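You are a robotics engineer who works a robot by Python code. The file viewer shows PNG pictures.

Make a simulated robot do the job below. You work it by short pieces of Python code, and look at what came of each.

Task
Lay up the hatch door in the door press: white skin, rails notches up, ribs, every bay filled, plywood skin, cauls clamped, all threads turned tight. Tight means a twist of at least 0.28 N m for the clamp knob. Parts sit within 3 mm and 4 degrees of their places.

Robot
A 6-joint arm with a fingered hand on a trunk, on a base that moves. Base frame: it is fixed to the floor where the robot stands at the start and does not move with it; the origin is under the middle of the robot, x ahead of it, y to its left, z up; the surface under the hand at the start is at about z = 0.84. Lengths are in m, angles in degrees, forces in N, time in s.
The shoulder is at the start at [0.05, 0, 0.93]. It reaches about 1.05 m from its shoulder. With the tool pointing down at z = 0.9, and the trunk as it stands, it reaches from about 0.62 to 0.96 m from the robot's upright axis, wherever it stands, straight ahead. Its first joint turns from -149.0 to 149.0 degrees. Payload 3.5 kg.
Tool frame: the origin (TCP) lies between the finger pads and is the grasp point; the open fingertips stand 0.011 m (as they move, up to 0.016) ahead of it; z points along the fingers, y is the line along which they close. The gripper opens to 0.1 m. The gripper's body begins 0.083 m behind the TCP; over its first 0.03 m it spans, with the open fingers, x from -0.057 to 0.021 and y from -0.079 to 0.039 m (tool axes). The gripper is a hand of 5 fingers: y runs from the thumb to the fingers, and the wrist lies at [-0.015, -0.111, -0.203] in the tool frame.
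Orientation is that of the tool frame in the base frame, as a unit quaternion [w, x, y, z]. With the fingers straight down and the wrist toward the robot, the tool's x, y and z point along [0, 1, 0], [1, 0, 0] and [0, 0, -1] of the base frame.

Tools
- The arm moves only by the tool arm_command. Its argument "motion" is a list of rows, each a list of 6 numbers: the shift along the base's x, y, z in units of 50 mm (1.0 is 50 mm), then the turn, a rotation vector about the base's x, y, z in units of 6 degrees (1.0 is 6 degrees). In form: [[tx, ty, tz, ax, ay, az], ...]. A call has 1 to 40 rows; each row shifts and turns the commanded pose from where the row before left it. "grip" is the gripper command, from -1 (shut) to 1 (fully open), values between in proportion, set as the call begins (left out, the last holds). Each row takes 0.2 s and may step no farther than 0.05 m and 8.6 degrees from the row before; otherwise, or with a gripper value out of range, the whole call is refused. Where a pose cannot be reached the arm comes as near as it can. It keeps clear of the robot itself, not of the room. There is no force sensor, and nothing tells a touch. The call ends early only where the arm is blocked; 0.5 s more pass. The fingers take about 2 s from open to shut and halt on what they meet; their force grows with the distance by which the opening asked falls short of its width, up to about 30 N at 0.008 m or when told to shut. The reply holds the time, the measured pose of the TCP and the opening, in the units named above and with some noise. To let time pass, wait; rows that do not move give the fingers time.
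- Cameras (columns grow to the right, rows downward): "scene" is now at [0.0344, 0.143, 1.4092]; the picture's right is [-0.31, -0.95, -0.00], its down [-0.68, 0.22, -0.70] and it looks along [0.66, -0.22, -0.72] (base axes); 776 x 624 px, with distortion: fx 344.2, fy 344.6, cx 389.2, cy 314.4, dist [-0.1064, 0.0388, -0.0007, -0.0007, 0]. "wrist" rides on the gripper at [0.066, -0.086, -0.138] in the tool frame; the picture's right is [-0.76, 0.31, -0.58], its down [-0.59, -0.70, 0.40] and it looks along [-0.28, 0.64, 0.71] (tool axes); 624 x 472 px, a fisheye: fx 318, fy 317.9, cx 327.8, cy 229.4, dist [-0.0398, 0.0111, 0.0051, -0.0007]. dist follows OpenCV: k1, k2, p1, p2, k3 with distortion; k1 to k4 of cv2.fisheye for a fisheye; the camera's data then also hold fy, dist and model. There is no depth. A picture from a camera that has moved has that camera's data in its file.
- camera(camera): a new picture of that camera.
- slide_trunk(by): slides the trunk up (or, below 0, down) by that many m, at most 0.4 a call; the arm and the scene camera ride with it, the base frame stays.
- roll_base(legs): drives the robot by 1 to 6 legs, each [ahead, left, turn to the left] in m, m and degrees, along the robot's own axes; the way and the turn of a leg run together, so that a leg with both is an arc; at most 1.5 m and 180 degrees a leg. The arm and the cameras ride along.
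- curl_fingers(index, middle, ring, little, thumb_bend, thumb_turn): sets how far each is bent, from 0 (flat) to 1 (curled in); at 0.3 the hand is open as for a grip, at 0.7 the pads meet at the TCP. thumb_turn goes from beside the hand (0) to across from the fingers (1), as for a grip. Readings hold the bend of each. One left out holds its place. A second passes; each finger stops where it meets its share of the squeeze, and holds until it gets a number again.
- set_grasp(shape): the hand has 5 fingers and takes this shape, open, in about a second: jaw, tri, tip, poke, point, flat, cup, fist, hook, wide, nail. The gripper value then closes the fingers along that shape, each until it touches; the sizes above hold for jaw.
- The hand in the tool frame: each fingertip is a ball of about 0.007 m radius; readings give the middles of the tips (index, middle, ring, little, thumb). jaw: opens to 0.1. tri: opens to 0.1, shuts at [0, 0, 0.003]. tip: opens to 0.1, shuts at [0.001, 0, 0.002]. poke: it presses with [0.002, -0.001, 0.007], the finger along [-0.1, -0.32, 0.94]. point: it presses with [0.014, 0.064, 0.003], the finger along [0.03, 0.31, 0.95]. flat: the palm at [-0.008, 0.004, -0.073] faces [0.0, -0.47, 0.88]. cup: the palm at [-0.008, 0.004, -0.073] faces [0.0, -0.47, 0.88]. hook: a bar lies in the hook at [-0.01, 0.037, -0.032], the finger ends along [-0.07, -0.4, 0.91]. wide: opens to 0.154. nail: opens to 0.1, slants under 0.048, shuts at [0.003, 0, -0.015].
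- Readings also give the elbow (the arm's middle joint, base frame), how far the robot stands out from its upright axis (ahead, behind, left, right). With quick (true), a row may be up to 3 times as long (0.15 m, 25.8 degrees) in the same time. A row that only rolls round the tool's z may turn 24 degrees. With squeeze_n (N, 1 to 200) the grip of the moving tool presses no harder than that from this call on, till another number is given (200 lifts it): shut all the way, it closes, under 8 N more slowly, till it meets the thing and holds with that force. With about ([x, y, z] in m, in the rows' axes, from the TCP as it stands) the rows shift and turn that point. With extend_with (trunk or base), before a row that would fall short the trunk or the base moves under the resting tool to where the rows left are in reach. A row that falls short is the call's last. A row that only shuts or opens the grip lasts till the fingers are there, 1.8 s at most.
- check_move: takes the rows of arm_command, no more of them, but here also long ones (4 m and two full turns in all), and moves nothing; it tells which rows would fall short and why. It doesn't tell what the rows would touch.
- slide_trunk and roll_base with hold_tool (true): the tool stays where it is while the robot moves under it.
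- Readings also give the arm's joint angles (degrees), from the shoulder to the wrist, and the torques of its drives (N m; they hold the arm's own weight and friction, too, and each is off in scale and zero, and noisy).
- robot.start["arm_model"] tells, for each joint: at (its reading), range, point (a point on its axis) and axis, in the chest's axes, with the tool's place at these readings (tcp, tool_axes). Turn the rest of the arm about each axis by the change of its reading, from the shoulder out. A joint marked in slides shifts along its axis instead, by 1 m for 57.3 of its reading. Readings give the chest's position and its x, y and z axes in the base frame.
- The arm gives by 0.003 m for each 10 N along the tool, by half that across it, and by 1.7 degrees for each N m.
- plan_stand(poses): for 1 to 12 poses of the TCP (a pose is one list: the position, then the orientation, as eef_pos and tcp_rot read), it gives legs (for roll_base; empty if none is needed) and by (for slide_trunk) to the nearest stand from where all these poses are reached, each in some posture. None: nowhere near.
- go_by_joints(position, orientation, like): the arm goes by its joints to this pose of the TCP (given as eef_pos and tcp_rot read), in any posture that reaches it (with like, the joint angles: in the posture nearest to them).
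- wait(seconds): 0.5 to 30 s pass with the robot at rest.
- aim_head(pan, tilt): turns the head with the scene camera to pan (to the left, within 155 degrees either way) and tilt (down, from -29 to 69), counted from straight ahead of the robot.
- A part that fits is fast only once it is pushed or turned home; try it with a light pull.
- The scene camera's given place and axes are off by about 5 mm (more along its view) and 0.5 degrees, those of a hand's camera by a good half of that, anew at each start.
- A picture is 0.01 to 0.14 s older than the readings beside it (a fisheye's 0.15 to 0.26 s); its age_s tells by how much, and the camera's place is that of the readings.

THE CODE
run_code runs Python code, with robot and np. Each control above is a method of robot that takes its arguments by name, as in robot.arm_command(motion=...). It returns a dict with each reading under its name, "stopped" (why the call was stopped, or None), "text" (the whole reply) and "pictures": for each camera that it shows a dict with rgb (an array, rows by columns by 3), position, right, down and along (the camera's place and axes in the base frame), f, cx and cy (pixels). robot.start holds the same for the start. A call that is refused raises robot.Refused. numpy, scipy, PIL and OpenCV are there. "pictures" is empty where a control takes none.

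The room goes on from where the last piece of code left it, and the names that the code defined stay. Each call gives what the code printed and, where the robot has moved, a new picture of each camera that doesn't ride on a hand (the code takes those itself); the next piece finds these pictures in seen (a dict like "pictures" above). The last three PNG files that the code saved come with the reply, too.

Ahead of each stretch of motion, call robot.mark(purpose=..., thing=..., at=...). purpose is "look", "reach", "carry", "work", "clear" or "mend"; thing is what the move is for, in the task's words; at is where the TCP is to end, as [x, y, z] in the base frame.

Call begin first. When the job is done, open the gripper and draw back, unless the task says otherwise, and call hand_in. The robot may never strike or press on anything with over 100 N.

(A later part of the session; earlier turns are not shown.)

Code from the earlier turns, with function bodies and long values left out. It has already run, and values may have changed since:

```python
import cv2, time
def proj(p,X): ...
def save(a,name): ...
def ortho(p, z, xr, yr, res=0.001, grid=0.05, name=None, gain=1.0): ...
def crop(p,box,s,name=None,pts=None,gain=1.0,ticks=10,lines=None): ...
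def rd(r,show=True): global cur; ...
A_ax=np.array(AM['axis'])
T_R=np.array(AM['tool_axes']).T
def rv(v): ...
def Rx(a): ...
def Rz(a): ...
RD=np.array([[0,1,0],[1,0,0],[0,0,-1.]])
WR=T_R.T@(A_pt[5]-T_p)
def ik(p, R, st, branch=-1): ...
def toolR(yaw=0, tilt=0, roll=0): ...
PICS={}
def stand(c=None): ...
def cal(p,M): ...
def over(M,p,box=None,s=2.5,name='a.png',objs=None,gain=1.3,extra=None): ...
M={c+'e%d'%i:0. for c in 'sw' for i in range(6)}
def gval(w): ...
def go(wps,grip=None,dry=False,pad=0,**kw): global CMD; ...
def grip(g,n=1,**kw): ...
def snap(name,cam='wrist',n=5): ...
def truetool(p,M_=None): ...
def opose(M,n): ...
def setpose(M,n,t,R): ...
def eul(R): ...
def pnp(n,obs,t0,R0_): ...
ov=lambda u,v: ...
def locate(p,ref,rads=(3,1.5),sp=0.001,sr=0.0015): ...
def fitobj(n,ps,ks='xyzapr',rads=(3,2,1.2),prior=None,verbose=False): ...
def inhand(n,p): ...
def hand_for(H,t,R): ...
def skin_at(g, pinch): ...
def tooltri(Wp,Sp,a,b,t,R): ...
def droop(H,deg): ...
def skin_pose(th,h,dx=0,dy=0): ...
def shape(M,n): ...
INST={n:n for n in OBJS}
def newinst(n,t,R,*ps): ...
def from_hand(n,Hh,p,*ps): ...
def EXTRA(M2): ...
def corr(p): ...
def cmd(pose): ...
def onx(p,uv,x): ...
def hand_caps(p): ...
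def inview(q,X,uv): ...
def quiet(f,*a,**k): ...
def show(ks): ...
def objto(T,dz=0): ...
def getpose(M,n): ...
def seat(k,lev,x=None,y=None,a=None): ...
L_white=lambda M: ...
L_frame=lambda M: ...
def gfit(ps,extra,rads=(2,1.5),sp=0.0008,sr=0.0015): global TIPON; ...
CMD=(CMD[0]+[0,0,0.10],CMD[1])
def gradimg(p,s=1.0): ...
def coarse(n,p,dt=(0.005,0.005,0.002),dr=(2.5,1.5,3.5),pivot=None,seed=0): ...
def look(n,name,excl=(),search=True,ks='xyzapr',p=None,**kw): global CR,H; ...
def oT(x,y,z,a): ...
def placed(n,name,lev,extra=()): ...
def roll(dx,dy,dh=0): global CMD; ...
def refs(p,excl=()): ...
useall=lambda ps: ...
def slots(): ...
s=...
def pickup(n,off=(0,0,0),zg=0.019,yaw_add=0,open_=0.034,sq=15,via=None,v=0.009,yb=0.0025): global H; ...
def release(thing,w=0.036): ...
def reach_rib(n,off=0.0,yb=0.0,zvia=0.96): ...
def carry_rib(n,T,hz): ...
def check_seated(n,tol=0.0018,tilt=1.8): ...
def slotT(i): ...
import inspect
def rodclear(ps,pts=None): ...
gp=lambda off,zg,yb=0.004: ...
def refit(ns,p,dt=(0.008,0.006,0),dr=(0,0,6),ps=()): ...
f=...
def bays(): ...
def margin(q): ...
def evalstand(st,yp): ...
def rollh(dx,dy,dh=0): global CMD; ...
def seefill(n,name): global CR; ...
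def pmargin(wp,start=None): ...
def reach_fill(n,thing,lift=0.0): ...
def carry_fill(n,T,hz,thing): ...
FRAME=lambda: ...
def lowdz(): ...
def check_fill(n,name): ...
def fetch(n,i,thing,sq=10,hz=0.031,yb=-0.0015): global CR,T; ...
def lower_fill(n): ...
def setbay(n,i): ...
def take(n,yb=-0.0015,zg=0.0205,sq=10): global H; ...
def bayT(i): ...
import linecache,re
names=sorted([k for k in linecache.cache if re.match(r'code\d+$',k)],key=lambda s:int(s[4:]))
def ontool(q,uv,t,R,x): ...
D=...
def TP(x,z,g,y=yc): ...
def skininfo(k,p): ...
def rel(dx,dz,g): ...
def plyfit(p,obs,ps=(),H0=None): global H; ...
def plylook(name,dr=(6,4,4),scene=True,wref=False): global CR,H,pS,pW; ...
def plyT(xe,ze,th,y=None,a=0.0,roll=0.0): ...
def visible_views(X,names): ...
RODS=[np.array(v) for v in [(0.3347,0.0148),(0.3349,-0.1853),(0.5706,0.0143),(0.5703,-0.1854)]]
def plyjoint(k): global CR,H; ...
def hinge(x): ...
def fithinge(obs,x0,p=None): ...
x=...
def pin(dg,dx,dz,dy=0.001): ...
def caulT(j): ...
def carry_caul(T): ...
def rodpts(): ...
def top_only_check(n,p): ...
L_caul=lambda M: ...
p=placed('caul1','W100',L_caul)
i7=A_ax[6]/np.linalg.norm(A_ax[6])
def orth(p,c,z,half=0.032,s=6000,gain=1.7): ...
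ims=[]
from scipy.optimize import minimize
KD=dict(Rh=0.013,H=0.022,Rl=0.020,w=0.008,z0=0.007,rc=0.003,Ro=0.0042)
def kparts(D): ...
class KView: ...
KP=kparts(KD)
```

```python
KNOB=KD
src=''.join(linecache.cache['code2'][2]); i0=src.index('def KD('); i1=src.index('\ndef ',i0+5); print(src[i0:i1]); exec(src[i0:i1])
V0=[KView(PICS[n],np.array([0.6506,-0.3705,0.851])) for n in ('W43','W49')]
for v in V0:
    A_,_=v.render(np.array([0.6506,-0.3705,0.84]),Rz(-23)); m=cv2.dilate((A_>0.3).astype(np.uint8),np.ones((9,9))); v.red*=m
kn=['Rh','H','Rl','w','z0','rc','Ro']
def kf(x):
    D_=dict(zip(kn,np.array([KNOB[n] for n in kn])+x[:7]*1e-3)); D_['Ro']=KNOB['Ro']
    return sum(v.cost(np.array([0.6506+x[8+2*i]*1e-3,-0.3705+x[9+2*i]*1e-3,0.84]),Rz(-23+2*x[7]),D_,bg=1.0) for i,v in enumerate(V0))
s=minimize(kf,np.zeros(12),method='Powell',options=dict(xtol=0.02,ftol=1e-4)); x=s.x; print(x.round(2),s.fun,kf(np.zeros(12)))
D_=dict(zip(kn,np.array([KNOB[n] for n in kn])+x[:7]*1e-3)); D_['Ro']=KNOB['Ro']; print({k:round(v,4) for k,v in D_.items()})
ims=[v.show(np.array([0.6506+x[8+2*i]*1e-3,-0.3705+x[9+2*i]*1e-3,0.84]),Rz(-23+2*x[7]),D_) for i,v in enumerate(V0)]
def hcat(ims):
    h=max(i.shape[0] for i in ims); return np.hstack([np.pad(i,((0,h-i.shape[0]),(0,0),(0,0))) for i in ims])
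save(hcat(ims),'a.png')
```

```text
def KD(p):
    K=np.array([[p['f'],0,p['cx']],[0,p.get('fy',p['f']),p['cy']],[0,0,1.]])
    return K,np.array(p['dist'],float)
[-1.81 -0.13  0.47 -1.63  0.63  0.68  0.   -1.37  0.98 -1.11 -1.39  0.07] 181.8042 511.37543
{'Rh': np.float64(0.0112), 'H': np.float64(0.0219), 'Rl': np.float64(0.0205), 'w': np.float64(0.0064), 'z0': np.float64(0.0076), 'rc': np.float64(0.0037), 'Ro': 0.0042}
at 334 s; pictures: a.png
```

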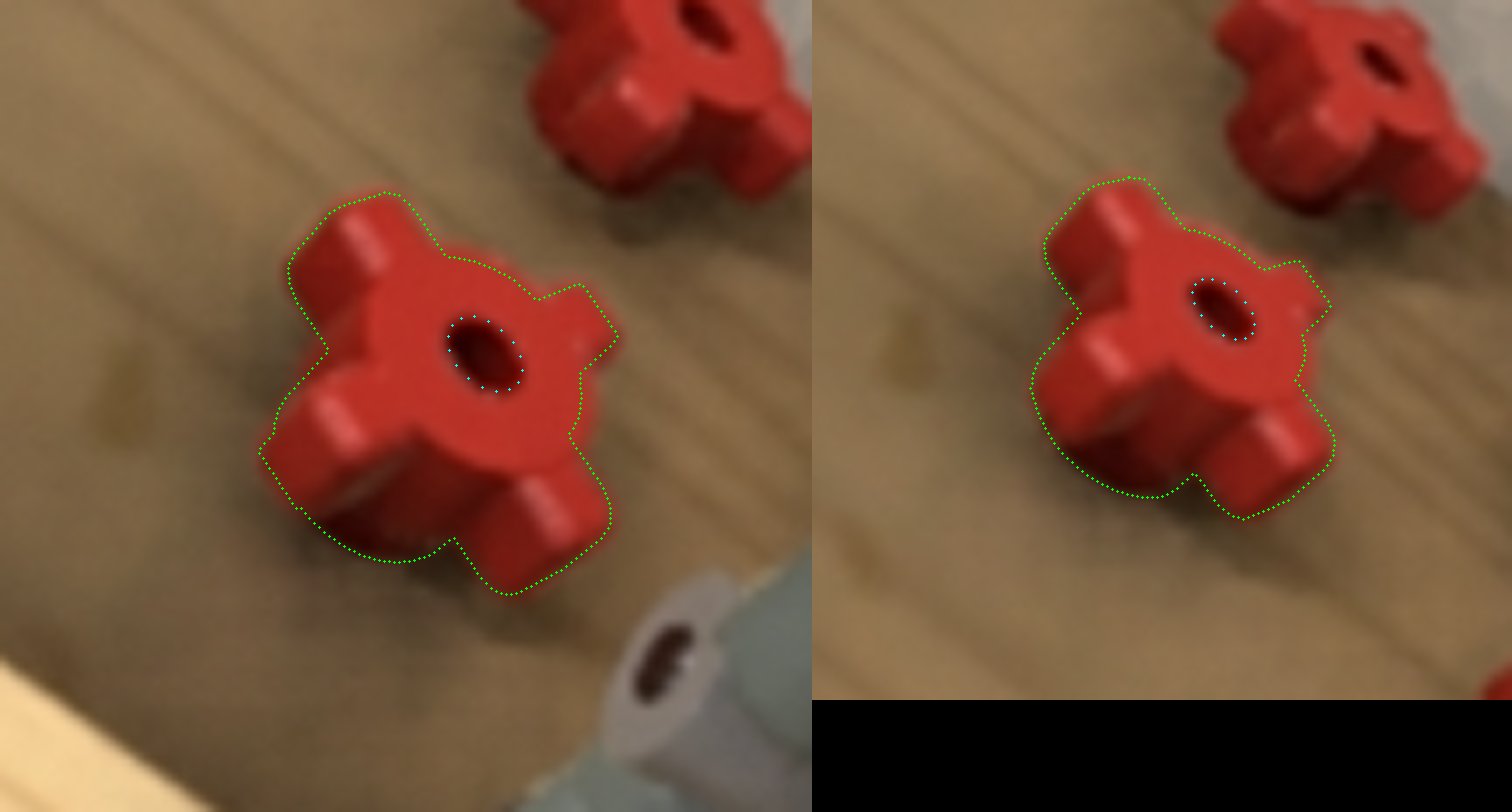

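```python
KNOB=dict(Rh=0.0128,H=0.0219,Rl=0.0205,w=0.007,z0=0.0076,rc=0.0035,Rb=0.011,Ro=0.0042)
def kparts(D):
    a=np.linspace(0,2*np.pi,32,endpoint=False); ring=lambda r,z: np.c_[r*np.cos(a),r*np.sin(a),np.full(32,z)]
    hub=np.vstack([ring(D['Rh'],D['H']),ring(D['Rh'],D['z0'])]); boss=np.vstack([ring(D['Rb'],0),ring(D['Rb'],D['z0'])])
    b=np.linspace(0,np.pi/2,4); rc=D['rc']
    prof=np.vstack([np.c_[D['Rl']-rc+rc*np.cos(b),D['H']-rc+rc*np.sin(b)],np.c_[D['Rl']-rc+rc*np.cos(b),D['z0']+rc-rc*np.sin(b)]])
    bar=np.array([[s*r,y,z] for r,z in prof for s in(1,-1) for y in (D['w']/2,-D['w']/2)])
    return [hub,boss,bar,bar[:,[1,0,2]]],ring(D['Ro'],D['H'])
kn=['Rh','H','Rl','w','z0','rc','Rb']
def mk(x): d=dict(zip(kn,np.array([KNOB[n] for n in kn])+x[:7]*1e-3)); d['Ro']=KNOB['Ro']; return d
kf=lambda x: sum(v.cost(np.array([0.6506+x[8+2*i]*1e-3,-0.3705+x[9+2*i]*1e-3,0.84]),Rz(-23+2*x[7]),mk(x),bg=1.0) for i,v in enumerate(V0))
x0=np.r_[np.zeros(7),x[7:]]; s=minimize(kf,x0,method='Powell',options=dict(xtol=0.02,ftol=1e-4)); x=s.x; print(x.round(2),s.fun)
D_=mk(x); print({k:round(float(v),4) for k,v in D_.items()})
save(hcat([v.show(np.array([0.6506+x[8+2*i]*1e-3,-0.3705+x[9+2*i]*1e-3,0.84]),Rz(-23+2*x[7]),D_) for i,v in enumerate(V0)]),'a.png')
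st=stand()
def yawrange(c,st,z=(0.935,0.965),m0=1.0):
    ok=[a for a in range(-180,181,5) if min(margin(ik(np.r_[c,zz],toolR(a,0),st,-1)) for zz in z)>m0]
    runs=[]; 
    for a in ok:
        if runs and a-runs[-1][1]==5: runs[-1][1]=a
        else: runs.append([a,a])
    return runs
for y in (-0.203,-0.35,-0.45,-0.55,-0.62,-0.7):
    print(y,[yawrange(r,(st[0],y,0,st[3])) for r in RODS])
```

```text
[-0.1  -0.63 -0.13 -0.65  0.08 -0.62 -0.4  -1.56  1.23 -1.21 -1.36  0.09] 134.13599
{'Rh': 0.0127, 'H': 0.0213, 'Rl': 0.0204, 'w': 0.0063, 'z0': 0.0077, 'rc': 0.0029, 'Rb': 0.0106, 'Ro': 0.0042}
-0.203 [[[-100, -85], [130, 160]], [], [[-110, 150]], [[-125, 130]]]
-0.35 [[[-85, -25], [100, 175]], [[140, 155]], [[-100, 160]], [[-115, 145]]]
-0.45 [[[-180, -180], [-80, 180]], [[-95, -70], [120, 165]], [[-70, 130]], [[-105, 155]]]
-0.55 [[[-180, -175], [-75, 180]], [[-85, -25], [100, 175]], [[-35, 100]], [[-100, 160]]]
-0.62 [[[-70, 170]], [[-180, -180], [-80, 10], [75, 180]], [[0, 75]], [[-85, 140]]]
-0.7 [[[-25, 135]], [[-180, -175], [-75, 180]], [], [[-50, 115]]]
at 334 s; pictures: a.png
```

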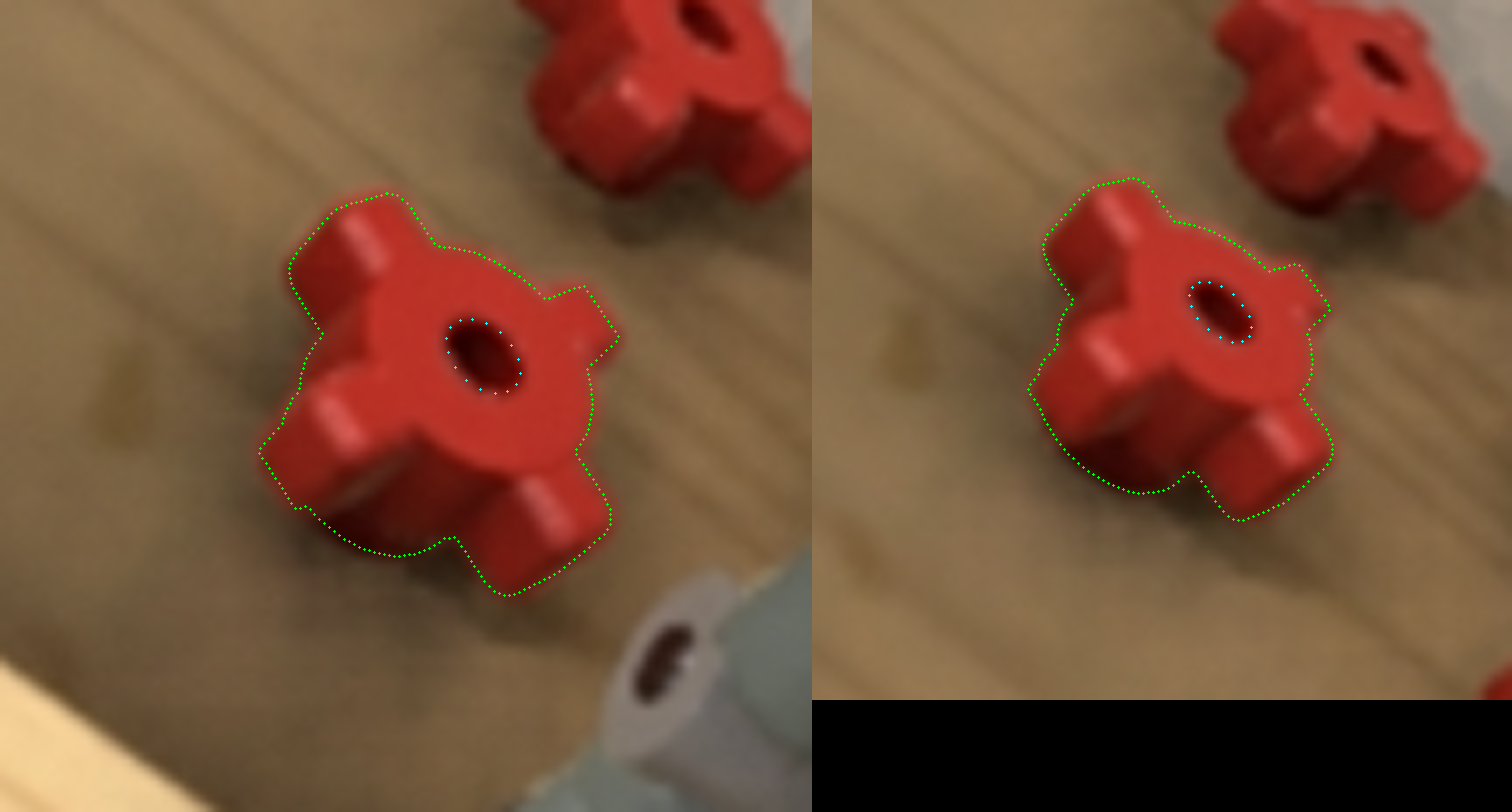

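```python
KNOB=mk(x); KP=kparts(KNOB)
KB={0:[0.6506,-0.3705,-26.],1:[0.7214,-0.3732,-3.],2:[0.7045,-0.4397,-3.],3:[0.6428,-0.4431,12.]}
CR=(np.array([-0.0015,0.002,0.001]),Rz(0.3))
g=np.array([KB[0][0],KB[0][1],0.858]); P0=CMD[0].copy()
robot.mark(purpose="reach",thing="clamp knob",at=[float(v) for v in g])
wp=[(P0+[0,0,0.04],CMD[1],0.025,0.02),(np.array([0.50,-0.18,0.975]),toolR(62,0),0.045,0.06),(np.array([0.625,-0.335,0.935]),toolR(27,0),0.04,0.04),cmd((g+[0,0,0.036],toolR(19,0)))+(0.025,)]
m=pmargin(wp); print(m); assert m[0]>1 and m[1]>0.015
go(wp)
r=rd(robot.set_grasp(shape='tip')); print(cur['fingertips'])
p=snap('W101',n=5); save(p['rgb'],'w.png')
```

```text
(np.float64(6.3557871142116005), np.float64(0.011237929918337537), 15)
Traceback (most recent call last):
  File "code162", line 7, in <module>
    m=pmargin(wp); print(m); assert m[0]>1 and m[1]>0.015
                                    ^^^^^^^^^^^^^^^^^^^^^
AssertionError
at 334 s; pictures: none, as the robot has not moved
```

```python
wp=[(P0+[0,0,0.04],CMD[1],0.025,0.02),(np.array([0.495,-0.19,0.985]),toolR(62,0),0.045,0.06),(np.array([0.62,-0.335,0.95]),toolR(27,0),0.04,0.04),cmd((g+[0,0,0.036],toolR(19,0)))+(0.025,)]
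m=pmargin(wp); print(m); assert m[0]>1 and m[1]>0.015
go(wp)
r=rd(robot.set_grasp(shape='tip')); print(cur['fingertips'])
p=snap('W101',n=5); save(p['rgb'],'w.png')
```

```text
(np.float64(5.604983358188106), np.float64(0.026339131421044115), 15)
t 337.5 rows 15 tcp [ 0.6513 -0.3705  0.8944] err mm [ 2.2 -2.  -0.6] deg [ 0.16 -0.03 -0.58] eef-cam [-0.6 -0.4 -0.6] w 0.0469 
   q [20.0, 80.2, 0.0, 9.5, 28.2, -53.3, -50.4] tq [-0.8, 13.53, -0.58, -7.07, 0.45, 0.99, -0.23] bend [0.52, 0.51, 0.94, 0.96, 0.51, 1.0]
{'stopped': None, 'time_s': 338.4, 'eef_pos': [0.6506, -0.3707, 0.8938], 'tcp_rot': [-0.002, 0.582, 0.813, 0.001], 'gripper_width': 0.0985, 'bend': [0.3, 0.88, 0.94, 0.96, 0.31, 0.99], 'joint angles': [20.0, 80.2, 0.0, 9.5, 28.2, -53.3, -50.4], 'joint torques': [-1.3, 14.2, -0.81, -7.2, 0.44, 0.82, -0.15], 'robot x, y, heading': [-0.0981, -0.2052, -0.0], 'chest position': [-0.0956, -0.2053, 1.208]}
[[0.0018, 0.0551, -0.0004], [-0.0104, -0.0091, -0.0273], [-0.0232, -0.0175, -0.0414], [-0.0332, -0.0157, -0.049], [-0.0006, -0.0572, 0.0026]]
at 338 s; pictures: scene, w.png
```

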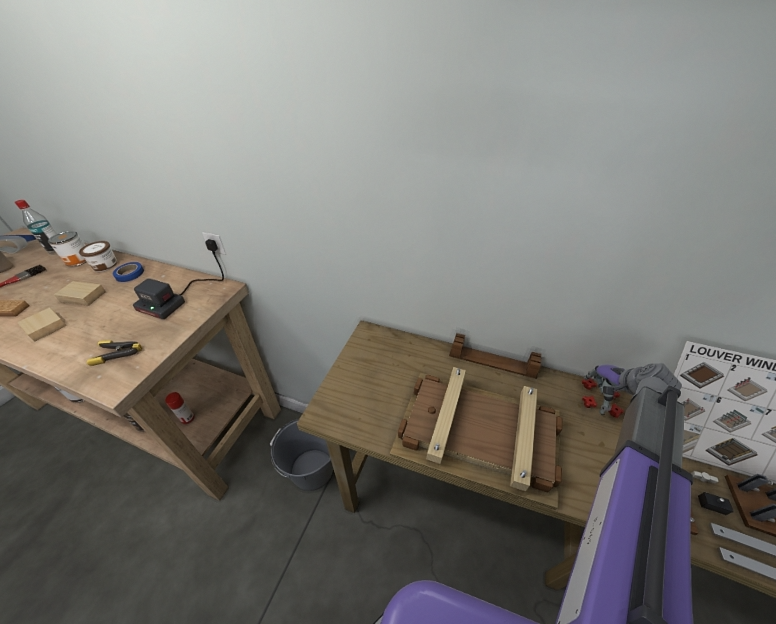

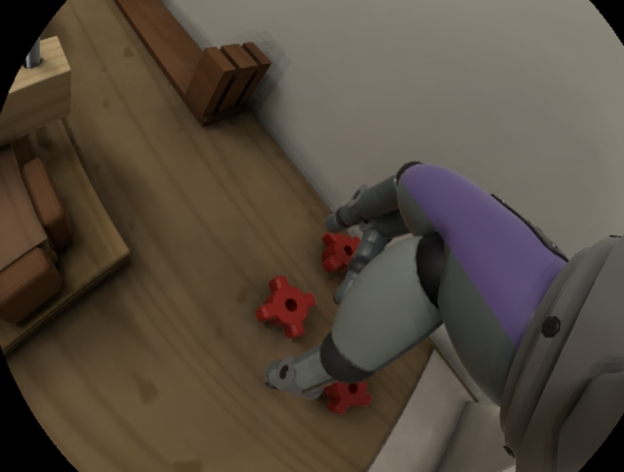

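```python
def kfit(views,t,R,free='xya',pr=None,bg=0.0,starts=(0,),hw=1.5):
    """free: letters of x y z a(bout z) p r; returns pose"""
    idx=['xyzapr'.index(c) for c in free]
    def pose(u):
        v=np.zeros(6); v[idx]=u
        return t+v[:3]*1e-3,rv(np.radians([v[5]*2,v[4]*2,0]))@R@Rz(v[3]*3)
    def c(u):
        a,b=pose(u); return sum(w.cost(a,b,bg=bg,hw=hw) for w in views)+(pr(a,b) if pr else 0)
    best=None
    for s0 in starts:
        u0=np.zeros(len(idx))
        if 'a' in free: u0[free.index('a')]=s0/3
        sim=np.vstack([u0,u0+np.eye(len(idx))*1.5])
        s=minimize(c,u0,method='Nelder-Mead',options=dict(initial_simplex=sim,xatol=0.03,fatol=0.02,maxfev=900))
        s=minimize(c,s.x,method='Nelder-Mead',options=dict(initial_simplex=np.vstack([s.x,s.x+np.eye(len(idx))*0.5]),xatol=0.02,fatol=0.01,maxfev=600))
        if best is None or s.fun<best.fun: best=s
    return pose(best.x)+(best.fun,)
def lone(v,t,R,d=13):
    A_,_=v.render(t,R); v.red=v.red*cv2.dilate((A_>0.3).astype(np.uint8),np.ones((d,d))); return v
def useall(p,excl=()): return [o for o in p['objs'] if o.split('@')[0] not in ('rack','rods')+tuple(excl) and not o.startswith('knob')]
def benchknob(i,p):
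    t0=np.array([KB[i][0],KB[i][1],0.8403]); v=lone(KView(p,t0+[0,0,0.011]),t0,Rz(KB[i][2]))
    t,R,c=kfit([v],t0,Rz(KB[i][2])); print('knob',i,t.round(4),eul(R).round(1),round(c)); return t,R,v.show(t,R)
locate(p,useall(p),sp=0.001,sr=0.0015); CR=corr(p); print((CR[0]*1000).round(1),eul(CR[1]))
res={i:benchknob(i,p) for i in (0,1,3)}; save(hcat([res[i][2] for i in res]),'a.png')
```

```text
W101 off mm [-0.8  0.1 -0.6 -0.6 -1.3  1.3]
[-1.7  1.6  1.2] [ 0.47  0.12 -0.1 ]
knob 0 [ 0.6507 -0.3717  0.8403] [-25.2   0.    0. ] 87
knob 1 [ 0.7215 -0.3741  0.8403] [-0.7  0.   0. ] 74
knob 3 [ 0.6431 -0.4439  0.8403] [8.2 0.  0. ] 98
at 338 s; pictures: none, as the robot has not moved
```

```python
for i in (0,1,3): KB[i]=[res[i][0][0],res[i][0][1],eul(res[i][1])[0]]
t,R,_=res[0]; Rt=toolR(KB[0][2]+45,0); g=np.r_[t[:2],0.8585]-Rt@[0.0007,-0.0012,0]
go([cmd((g+[0,0,0.022],Rt))+(0.005,0.004),cmd((g,Rt))+(0.008,)],grip=gval(0.040),pad=1); print(cur['fingertips'])
grip(-1,squeeze_n=15)
p=snap('W102',n=5); locate(p,useall(p),sp=0.001,sr=0.0015)
v=lone(KView(p,t+[0,0,0.011]),t,R); t2,R2,c=kfit([v],t,R,'xyzapr'); print(t2,eul(R2),c)
tt,Rtt=truetool(p); H=(Rtt.T@(t2-tt),Rtt.T@R2); print(H[0],eul(RD@H[1]))
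save(hcat([res[0][2],v.show(t2,R2)]),'k1.png'); save(p['rgb'],'w.png')
```

```text
t 340.3 rows 7 tcp [ 0.6512 -0.3726  0.8585] err mm [ 0.9 -2.2 -1.2] deg [ 0.07 -0.18 -0.8 ] eef-cam [ 1.4 -0.9 -0.2] w 0.0416 
   q [20.2, 77.1, 0.0, 10.0, 29.6, -51.0, -53.2] tq [-0.46, 14.45, -1.24, -9.82, 0.39, 0.82, -0.09] bend [0.55, 0.91, 0.94, 0.96, 0.52, 1.0]
[[-0.0005, 0.0255, 0.0041], [-0.0088, -0.0122, -0.033], [-0.0232, -0.0175, -0.0414], [-0.0332, -0.0157, -0.049], [-0.0001, -0.0293, 0.0031]]
t 342.1 rows 1 tcp [ 0.6512 -0.3726  0.8585] err mm [ 0.9 -2.3 -1.2] deg [ 0.05 -0.17 -0.8 ] eef-cam [ 1.4 -0.9 -0.3] w 0.0279 
   q [20.2, 77.1, 0.0, 10.0, 29.6, -51.0, -53.2] tq [-0.97, 14.29, -0.28, -9.05, 0.44, 0.85, -0.07] bend [0.62, 0.97, 0.98, 1.0, 0.61, 1.0]
   tips [[0.0, 0.0179, 0.0029], [-0.0079, -0.0155, -0.041], [-0.0231, -0.0192, -0.0479], [-0.0323, -0.018, -0.0568], [0.0003, -0.0176, 0.0022]]
W102 off mm [ 0.8 -0.6  0.2 -0.2 -0.2  0.5]
[ 0.6521 -0.3715  0.8406] [-25.06   0.52  -2.42] 126.49620819091797
[0.0016 0.0006 0.0182] [-44.53   0.6   -2.39]
at 342 s; pictures: scene, k1.png, w.png
```

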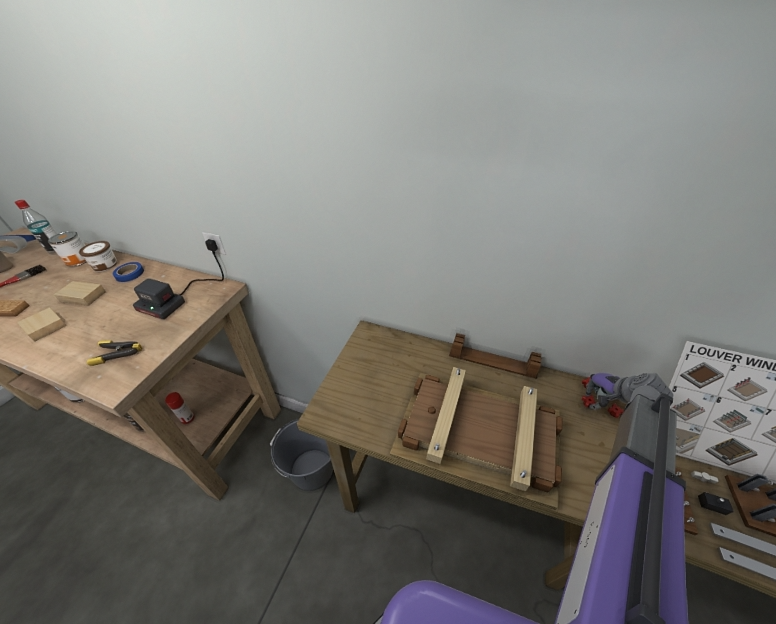

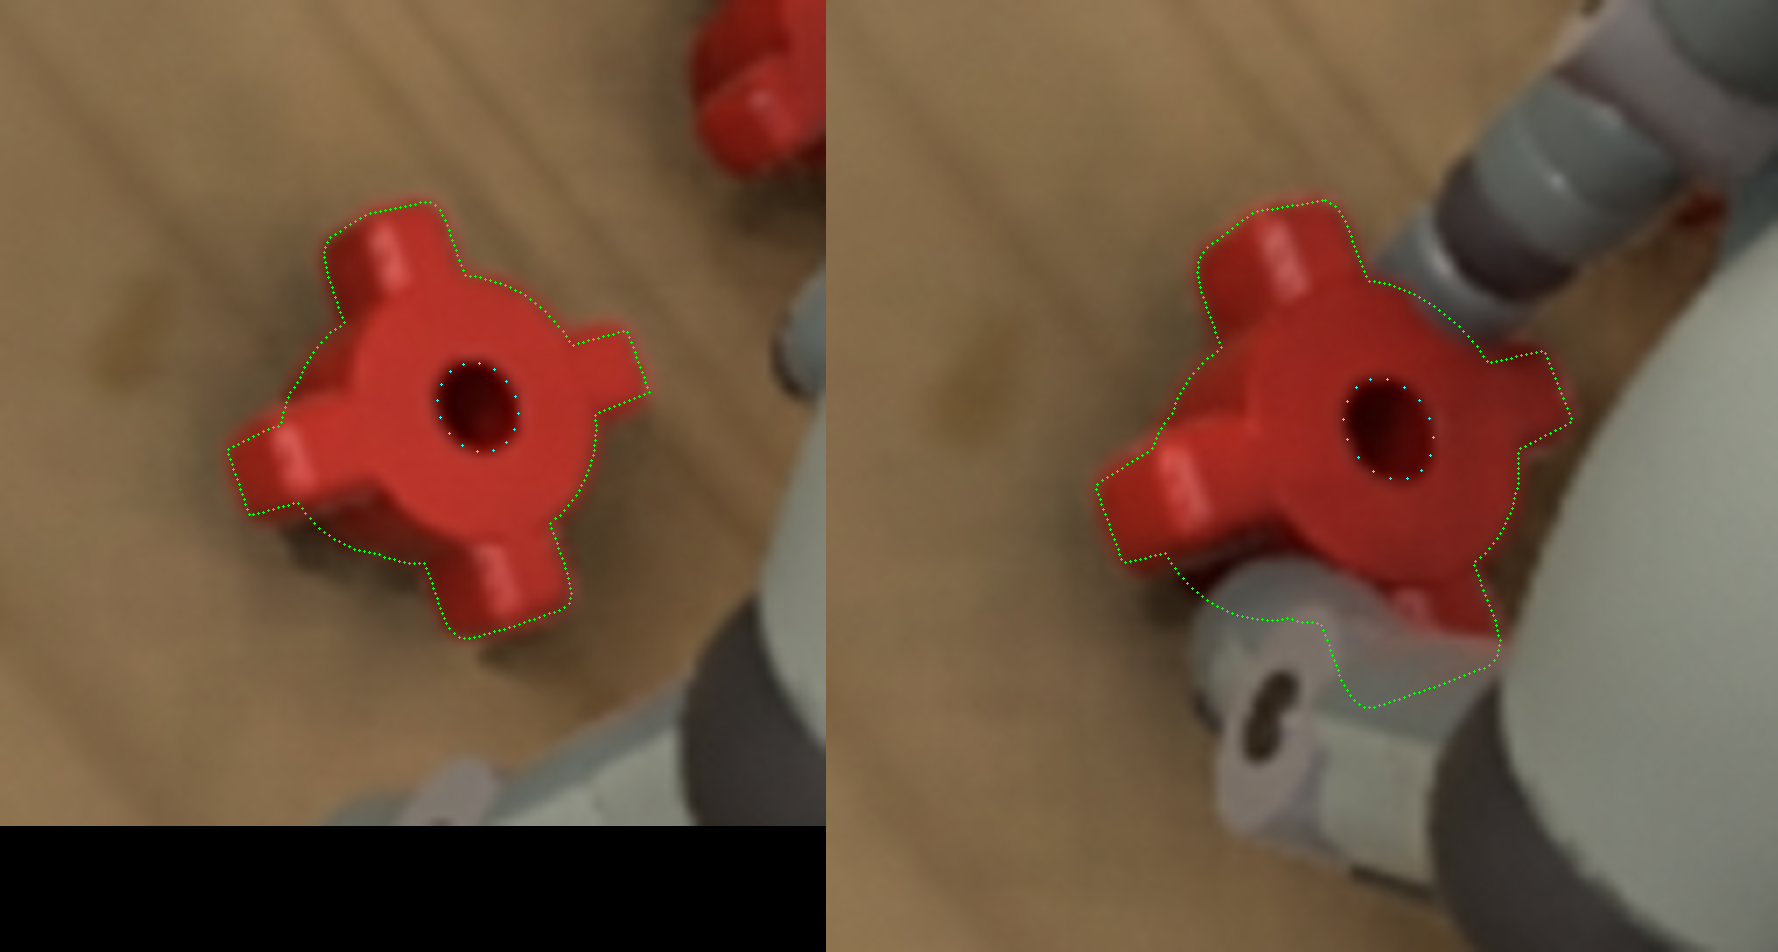

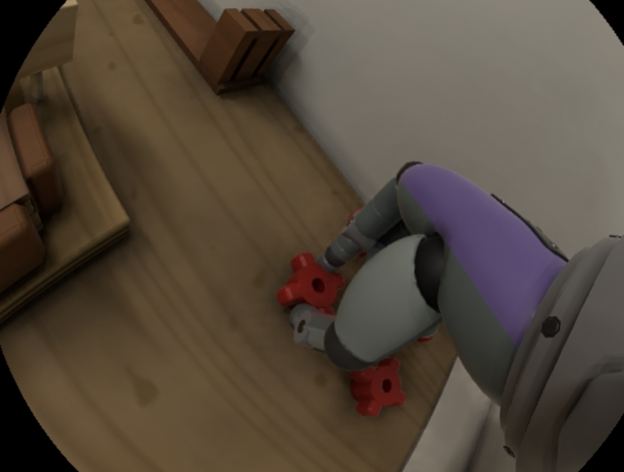

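```python
ZR=0.9413
def khand(c,z,yaw):
    """tool pose (true) that holds the knob upright with its foot at c, z; yaw is the tool's"""
    a=eul(RD@H[1])[0]; return hand_for(H,np.r_[c[:2],z],Rz(yaw+a))
def kinhand(p,free='xyzapr',name='k1.png',w=1.0):
    global H
    tt,Rt=truetool(p); t,R=tt+Rt@H[0],Rt@H[1]; v=lone(KView(p,t+R@[0,0,0.011]),t,R,17)
    tp=np.array(p['st']['fingertips']); mid=(tp[0]+tp[4])/2
    def pr(a,b):
        c=Rt.T@(a+b@[0,0,0.015]-tt); return w*(((c[1]-mid[1])/0.0006)**2+((c[2]-0.0033)/0.001)**2*0.5)
    t,R,c=kfit([v],t,R,free,pr=pr); H=(Rt.T@(t-tt),Rt.T@R); print('knob foot',t.round(4),'axis',R[:,2].round(3),'bearing',eul(R)[0].round(1),'cost',round(c),'H',H[0].round(4),eul(RD@H[1]).round(1))
    save(v.show(t,R),name); return t,R
H=(np.array([0.001,0.0003,0.0183]),RD@Rz(-44.5))
c=RODS[3]; robot.mark(purpose="carry",thing="clamp knob",at=[float(c[0]),float(c[1]),0.96]); P0=CMD[0].copy()
CR=(np.array([-0.001,0.002,0.0012]),Rz(0.4)@Rx(0.2))
wp=[(P0+[0,0,0.05],CMD[1],0.025,0.03),cmd(khand((0.615,-0.29),0.945,55))+(0.045,0.04),cmd(khand((0.575,-0.195),0.958,115))+(0.045,0.012),cmd(khand(c,ZR+0.008,125))+(0.02,)]
m=pmargin(wp); print(m); assert m[0]>1
go(wp,pad=3)
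p=snap('W103',n=5); locate(p,useall(p),sp=0.001,sr=0.0015); CR=corr(p); print((CR[0]*1000).round(1),eul(CR[1]))
t,R=kinhand(p); over(M,p,None,1.6,'a.png',[INST['caul0'],INST['caul1'],INST['ply']],extra=rodpts())
```

```text
(np.float64(4.661964196151487), np.float64(0.019897682839500552), 17)
t 346.2 rows 20 tcp [ 0.5731 -0.1845  0.9658] err mm [ 2.8 -1.5 -3. ] deg [-0.04 -0.06 -0.46] eef-cam [-1.1  0.4  1. ] w 0.0262 
   q [5.3, 86.9, 0.0, 12.5, 29.5, -110.1, -125.8] tq [-1.09, 14.76, -0.41, -2.83, 0.53, -0.46, -0.05] bend [0.62, 1.0, 1.0, 1.0, 0.61, 1.0]
W103 off mm [-1.1 -0.2 -0.8 -1.6  1.9 -0.5]
[-1.5  1.9  4. ] [ 0.49 -0.05  0.13]
knob foot [ 0.5703 -0.1847  0.9462] axis [-0.033 -0.035  0.999] bearing 79.8 cost 157 H [0.0012 0.001  0.0186] [-45.1  -2.2  -1.5]
at 346 s; pictures: scene, k1.png, a.png
```

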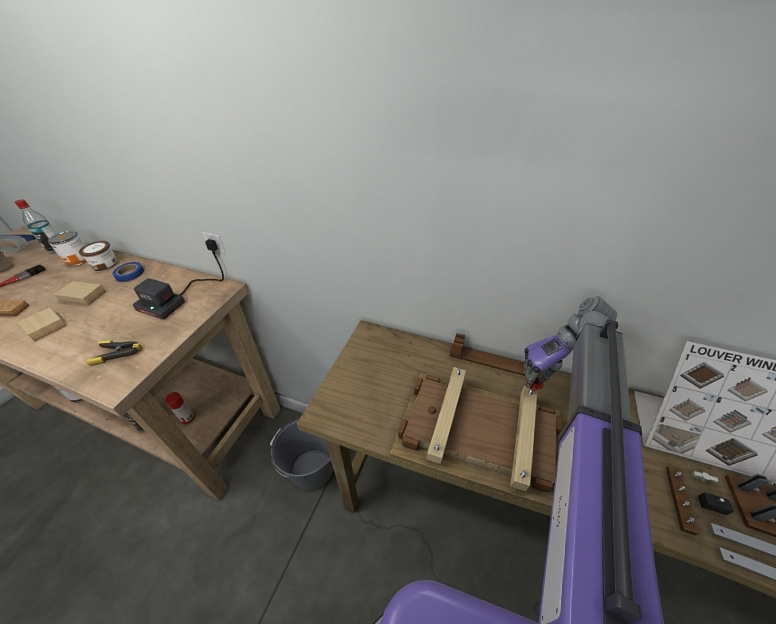

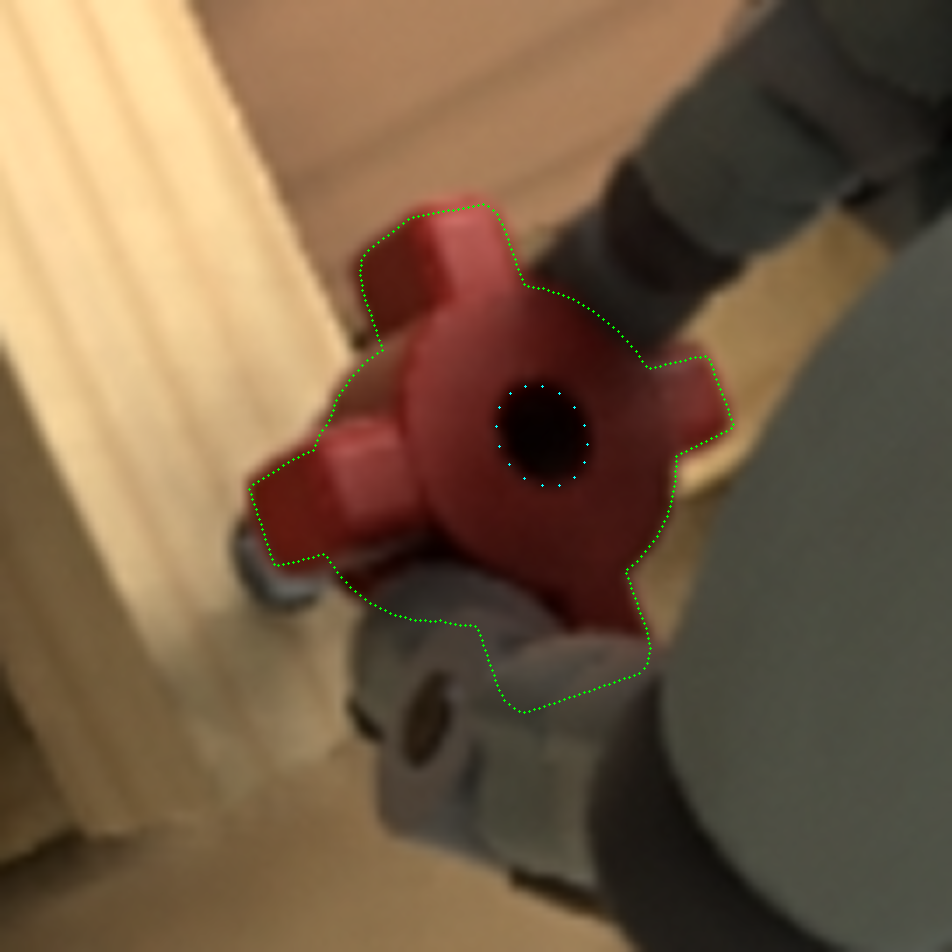

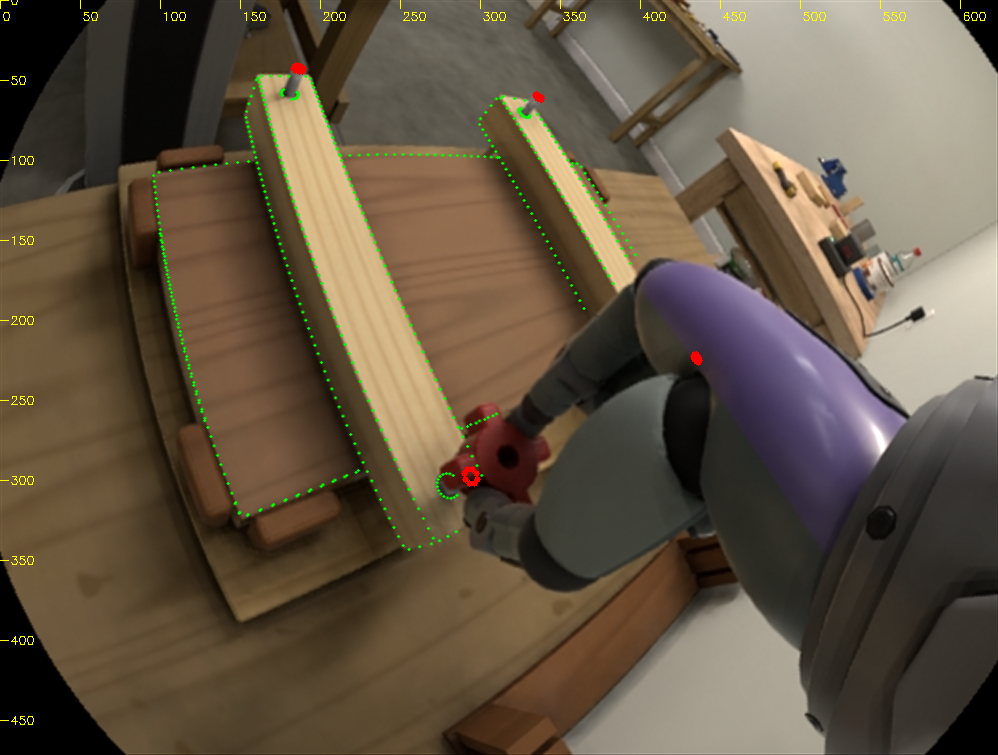

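```python
def rodview(pn,i,z,half=20,s=10,gain=1.7):
    q=cal(PICS[pn],M); r=RODS[i]; u=proj(q,np.array([np.r_[r,z]]))[0].round()
    d=np.r_[r,0]-np.r_[q['position'][:2],0]; d/=np.linalg.norm(d); nn=np.array([-d[1],d[0],0])*0.004
    ring=[np.r_[r+0.004*np.array([np.cos(a),np.sin(a)]),0.921] for a in np.linspace(0,6.28,17)[:-1]]+[np.r_[r+0.003*np.array([np.cos(a),np.sin(a)]),ZR] for a in np.linspace(0,6.28,13)[:-1]]
    ring+=[np.r_[r,zz]+sg*nn for zz in np.linspace(0.921,ZR-0.001,6) for sg in(1,-1)]
    return crop(q,(u[0]-half,u[1]-half,u[0]+half,u[1]+half),s,gain=gain,pts=ring)
save(hcat([rodview('W101',3,0.928,22,9),rodview('W103',3,0.921,16,12),rodview('W95',3,0.928,20,10),rodview('W103',1,0.93,16,12)]),'a.png')
```

```text
at 346 s; pictures: a.png
```

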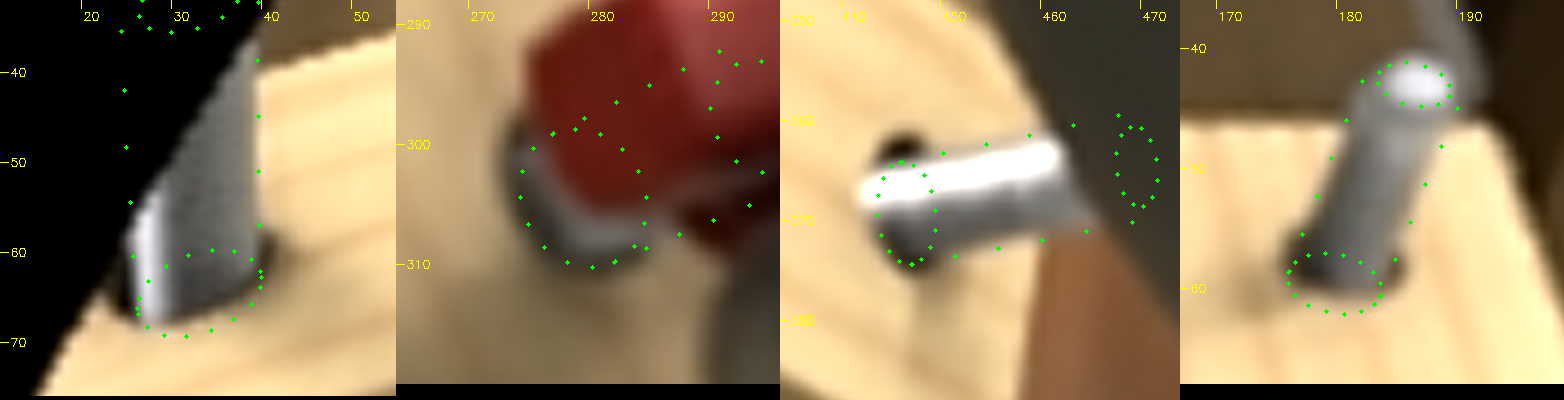

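```python
RODS[3]=np.array([0.5701,-0.1854]); c=RODS[3]
def upright(H):
    mid=H[0]+H[1]@[0,0,0.012]; Rn=RD@Rz(eul(RD@H[1])[0]); return (mid-Rn@[0,0,0.012],Rn)
H=upright(H); print(H[0])
tq0=np.array(cur['joint torques'])
go([cmd(khand(c,ZR+0.002,125))+(0.003,0.001),cmd(khand(c,ZR-0.004,125))+(0.0025,)],pad=2); print(cur['fingertips'],np.array(cur['joint torques'])-tq0)
p=snap('W104',n=5); locate(p,useall(p),sp=0.001,sr=0.0015); c_=corr(p); print((c_[0]*1000).round(1),eul(c_[1])); H0=H
t,R=kinhand(p)
```

```text
[0.0017 0.0009 0.0187]
t 347.5 rows 6 tcp [ 0.5735 -0.1844  0.959 ] err mm [ 3.  -1.1 -1. ] deg [ 0.13 -0.03 -0.65] eef-cam [-1.4 -0.7 -2. ] w 0.0262 
   q [5.3, 86.2, 0.0, 12.6, 29.4, -109.5, -126.1] tq [-0.89, 14.84, -0.45, -3.64, 0.58, -0.58, -0.17] bend [0.62, 1.0, 1.0, 1.0, 0.61, 1.0]
[[0.0009, 0.017, 0.0021], [-0.0086, -0.0167, -0.0485], [-0.023, -0.019, -0.0547], [-0.0311, -0.0172, -0.0628], [0.0003, -0.0176, 0.0022]] [ 0.2   0.08 -0.04 -0.81  0.05 -0.12 -0.12]
W104 off mm [-1.2 -0.1 -2.7 -2.3  1.5 -0.5]
[-1.6  1.5  3.9] [ 0.68 -0.06  0.  ]
knob foot [ 0.5706 -0.1851  0.9371] axis [-0.034  0.004  0.999] bearing 79.0 cost 165 H [0.0014 0.0006 0.0189] [-45.8  -0.   -2. ]
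at 348 s; pictures: scene, k1.png
```

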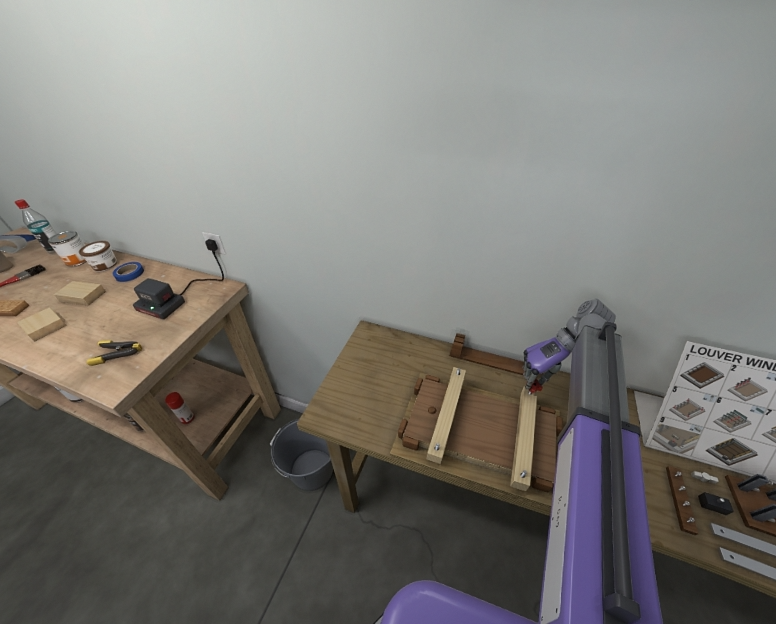

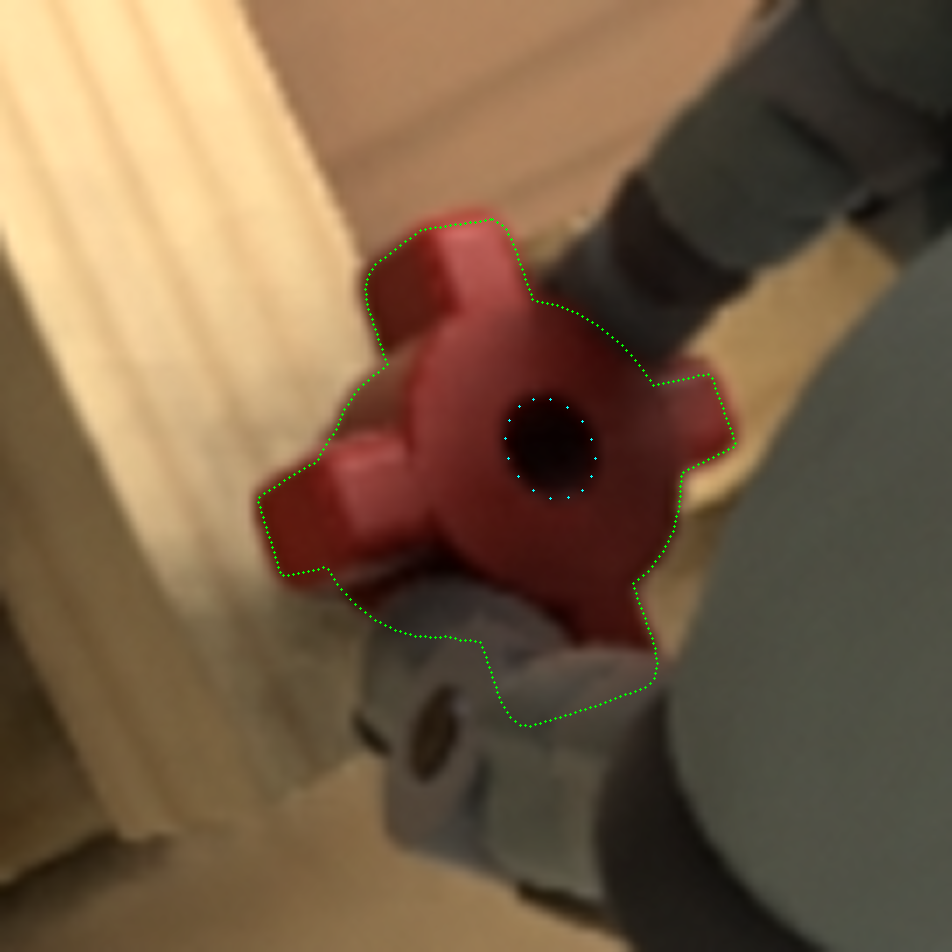

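```python
for i in range(3):
    go([(CMD[0]+[0,0,-0.004],CMD[1],0.003)],pad=1); d=np.array(cur['joint torques'])-tq0; print(d.round(2),cur['fingertips'][0],cur['fingertips'][4])
    if d[1]<-1.5: break
H=H0; p=snap('W105',n=5); locate(p,useall(p),sp=0.001,sr=0.0015); c_=corr(p); print((c_[0]*1000).round(1),eul(c_[1]))
t,R=kinhand(p)
```

```text
t 348.2 rows 3 tcp [ 0.5732 -0.1857  0.9543] err mm [ 2.7 -2.4 -1.7] deg [ 0.17  0.02 -0.69] eef-cam [ 0.9 -0.3  0.2] w 0.0261 
   q [5.3, 85.9, 0.0, 12.6, 29.3, -109.2, -126.3] tq [-0.46, 14.23, -0.32, -2.53, 0.27, -0.36, -0.14] bend [0.62, 1.0, 1.0, 1.0, 0.61, 1.0]
[ 0.63 -0.53  0.09  0.3  -0.26  0.1  -0.09] [0.0009, 0.017, 0.0021] [0.0003, -0.0176, 0.0022]
t 349.0 rows 3 tcp [ 0.5737 -0.1842  0.9498] err mm [ 3.2 -0.9 -2.2] deg [ 0.16  0.05 -0.54] eef-cam [ 0.1 -0.5  0.7] w 0.0261 
   q [5.3, 85.6, 0.0, 12.6, 29.3, -108.9, -126.4] tq [-1.17, 14.71, -1.43, -4.13, 0.44, -0.48, -0.14] bend [0.62, 1.0, 1.0, 1.0, 0.61, 1.0]
[-0.08 -0.05 -1.02 -1.3  -0.09 -0.02 -0.09] [0.0009, 0.017, 0.0021] [0.0003, -0.0176, 0.0022]
t 349.7 rows 3 tcp [ 0.5739 -0.1848  0.946 ] err mm [ 3.4 -1.5 -1.9] deg [ 0.05  0.08 -0.54] eef-cam [-0.7 -0.1  0.6] w 0.0261 
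   q [5.3, 85.3, 0.0, 12.6, 29.3, -108.7, -126.5] tq [-0.83, 14.67, -0.98, -4.61, 0.29, -0.55, 0.03] bend [0.62, 1.0, 1.0, 1.0, 0.61, 1.0]
[ 0.26 -0.09 -0.57 -1.78 -0.24 -0.09  0.08] [0.0009, 0.017, 0.0021] [0.0003, -0.0176, 0.0022]
W105 off mm [-0.1  0.7 -0.2 -1.4  1.6 -0.7]
[-3.1  1.   2.2] [ 0.58 -0.17  0.03]
knob foot [ 0.5716 -0.1839  0.9265] axis [-0.023 -0.006  1.   ] bearing 79.4 cost 184 H [0.0014 0.0013 0.0192] [-45.5  -0.5  -1.4]
at 350 s; pictures: scene, k1.png
```

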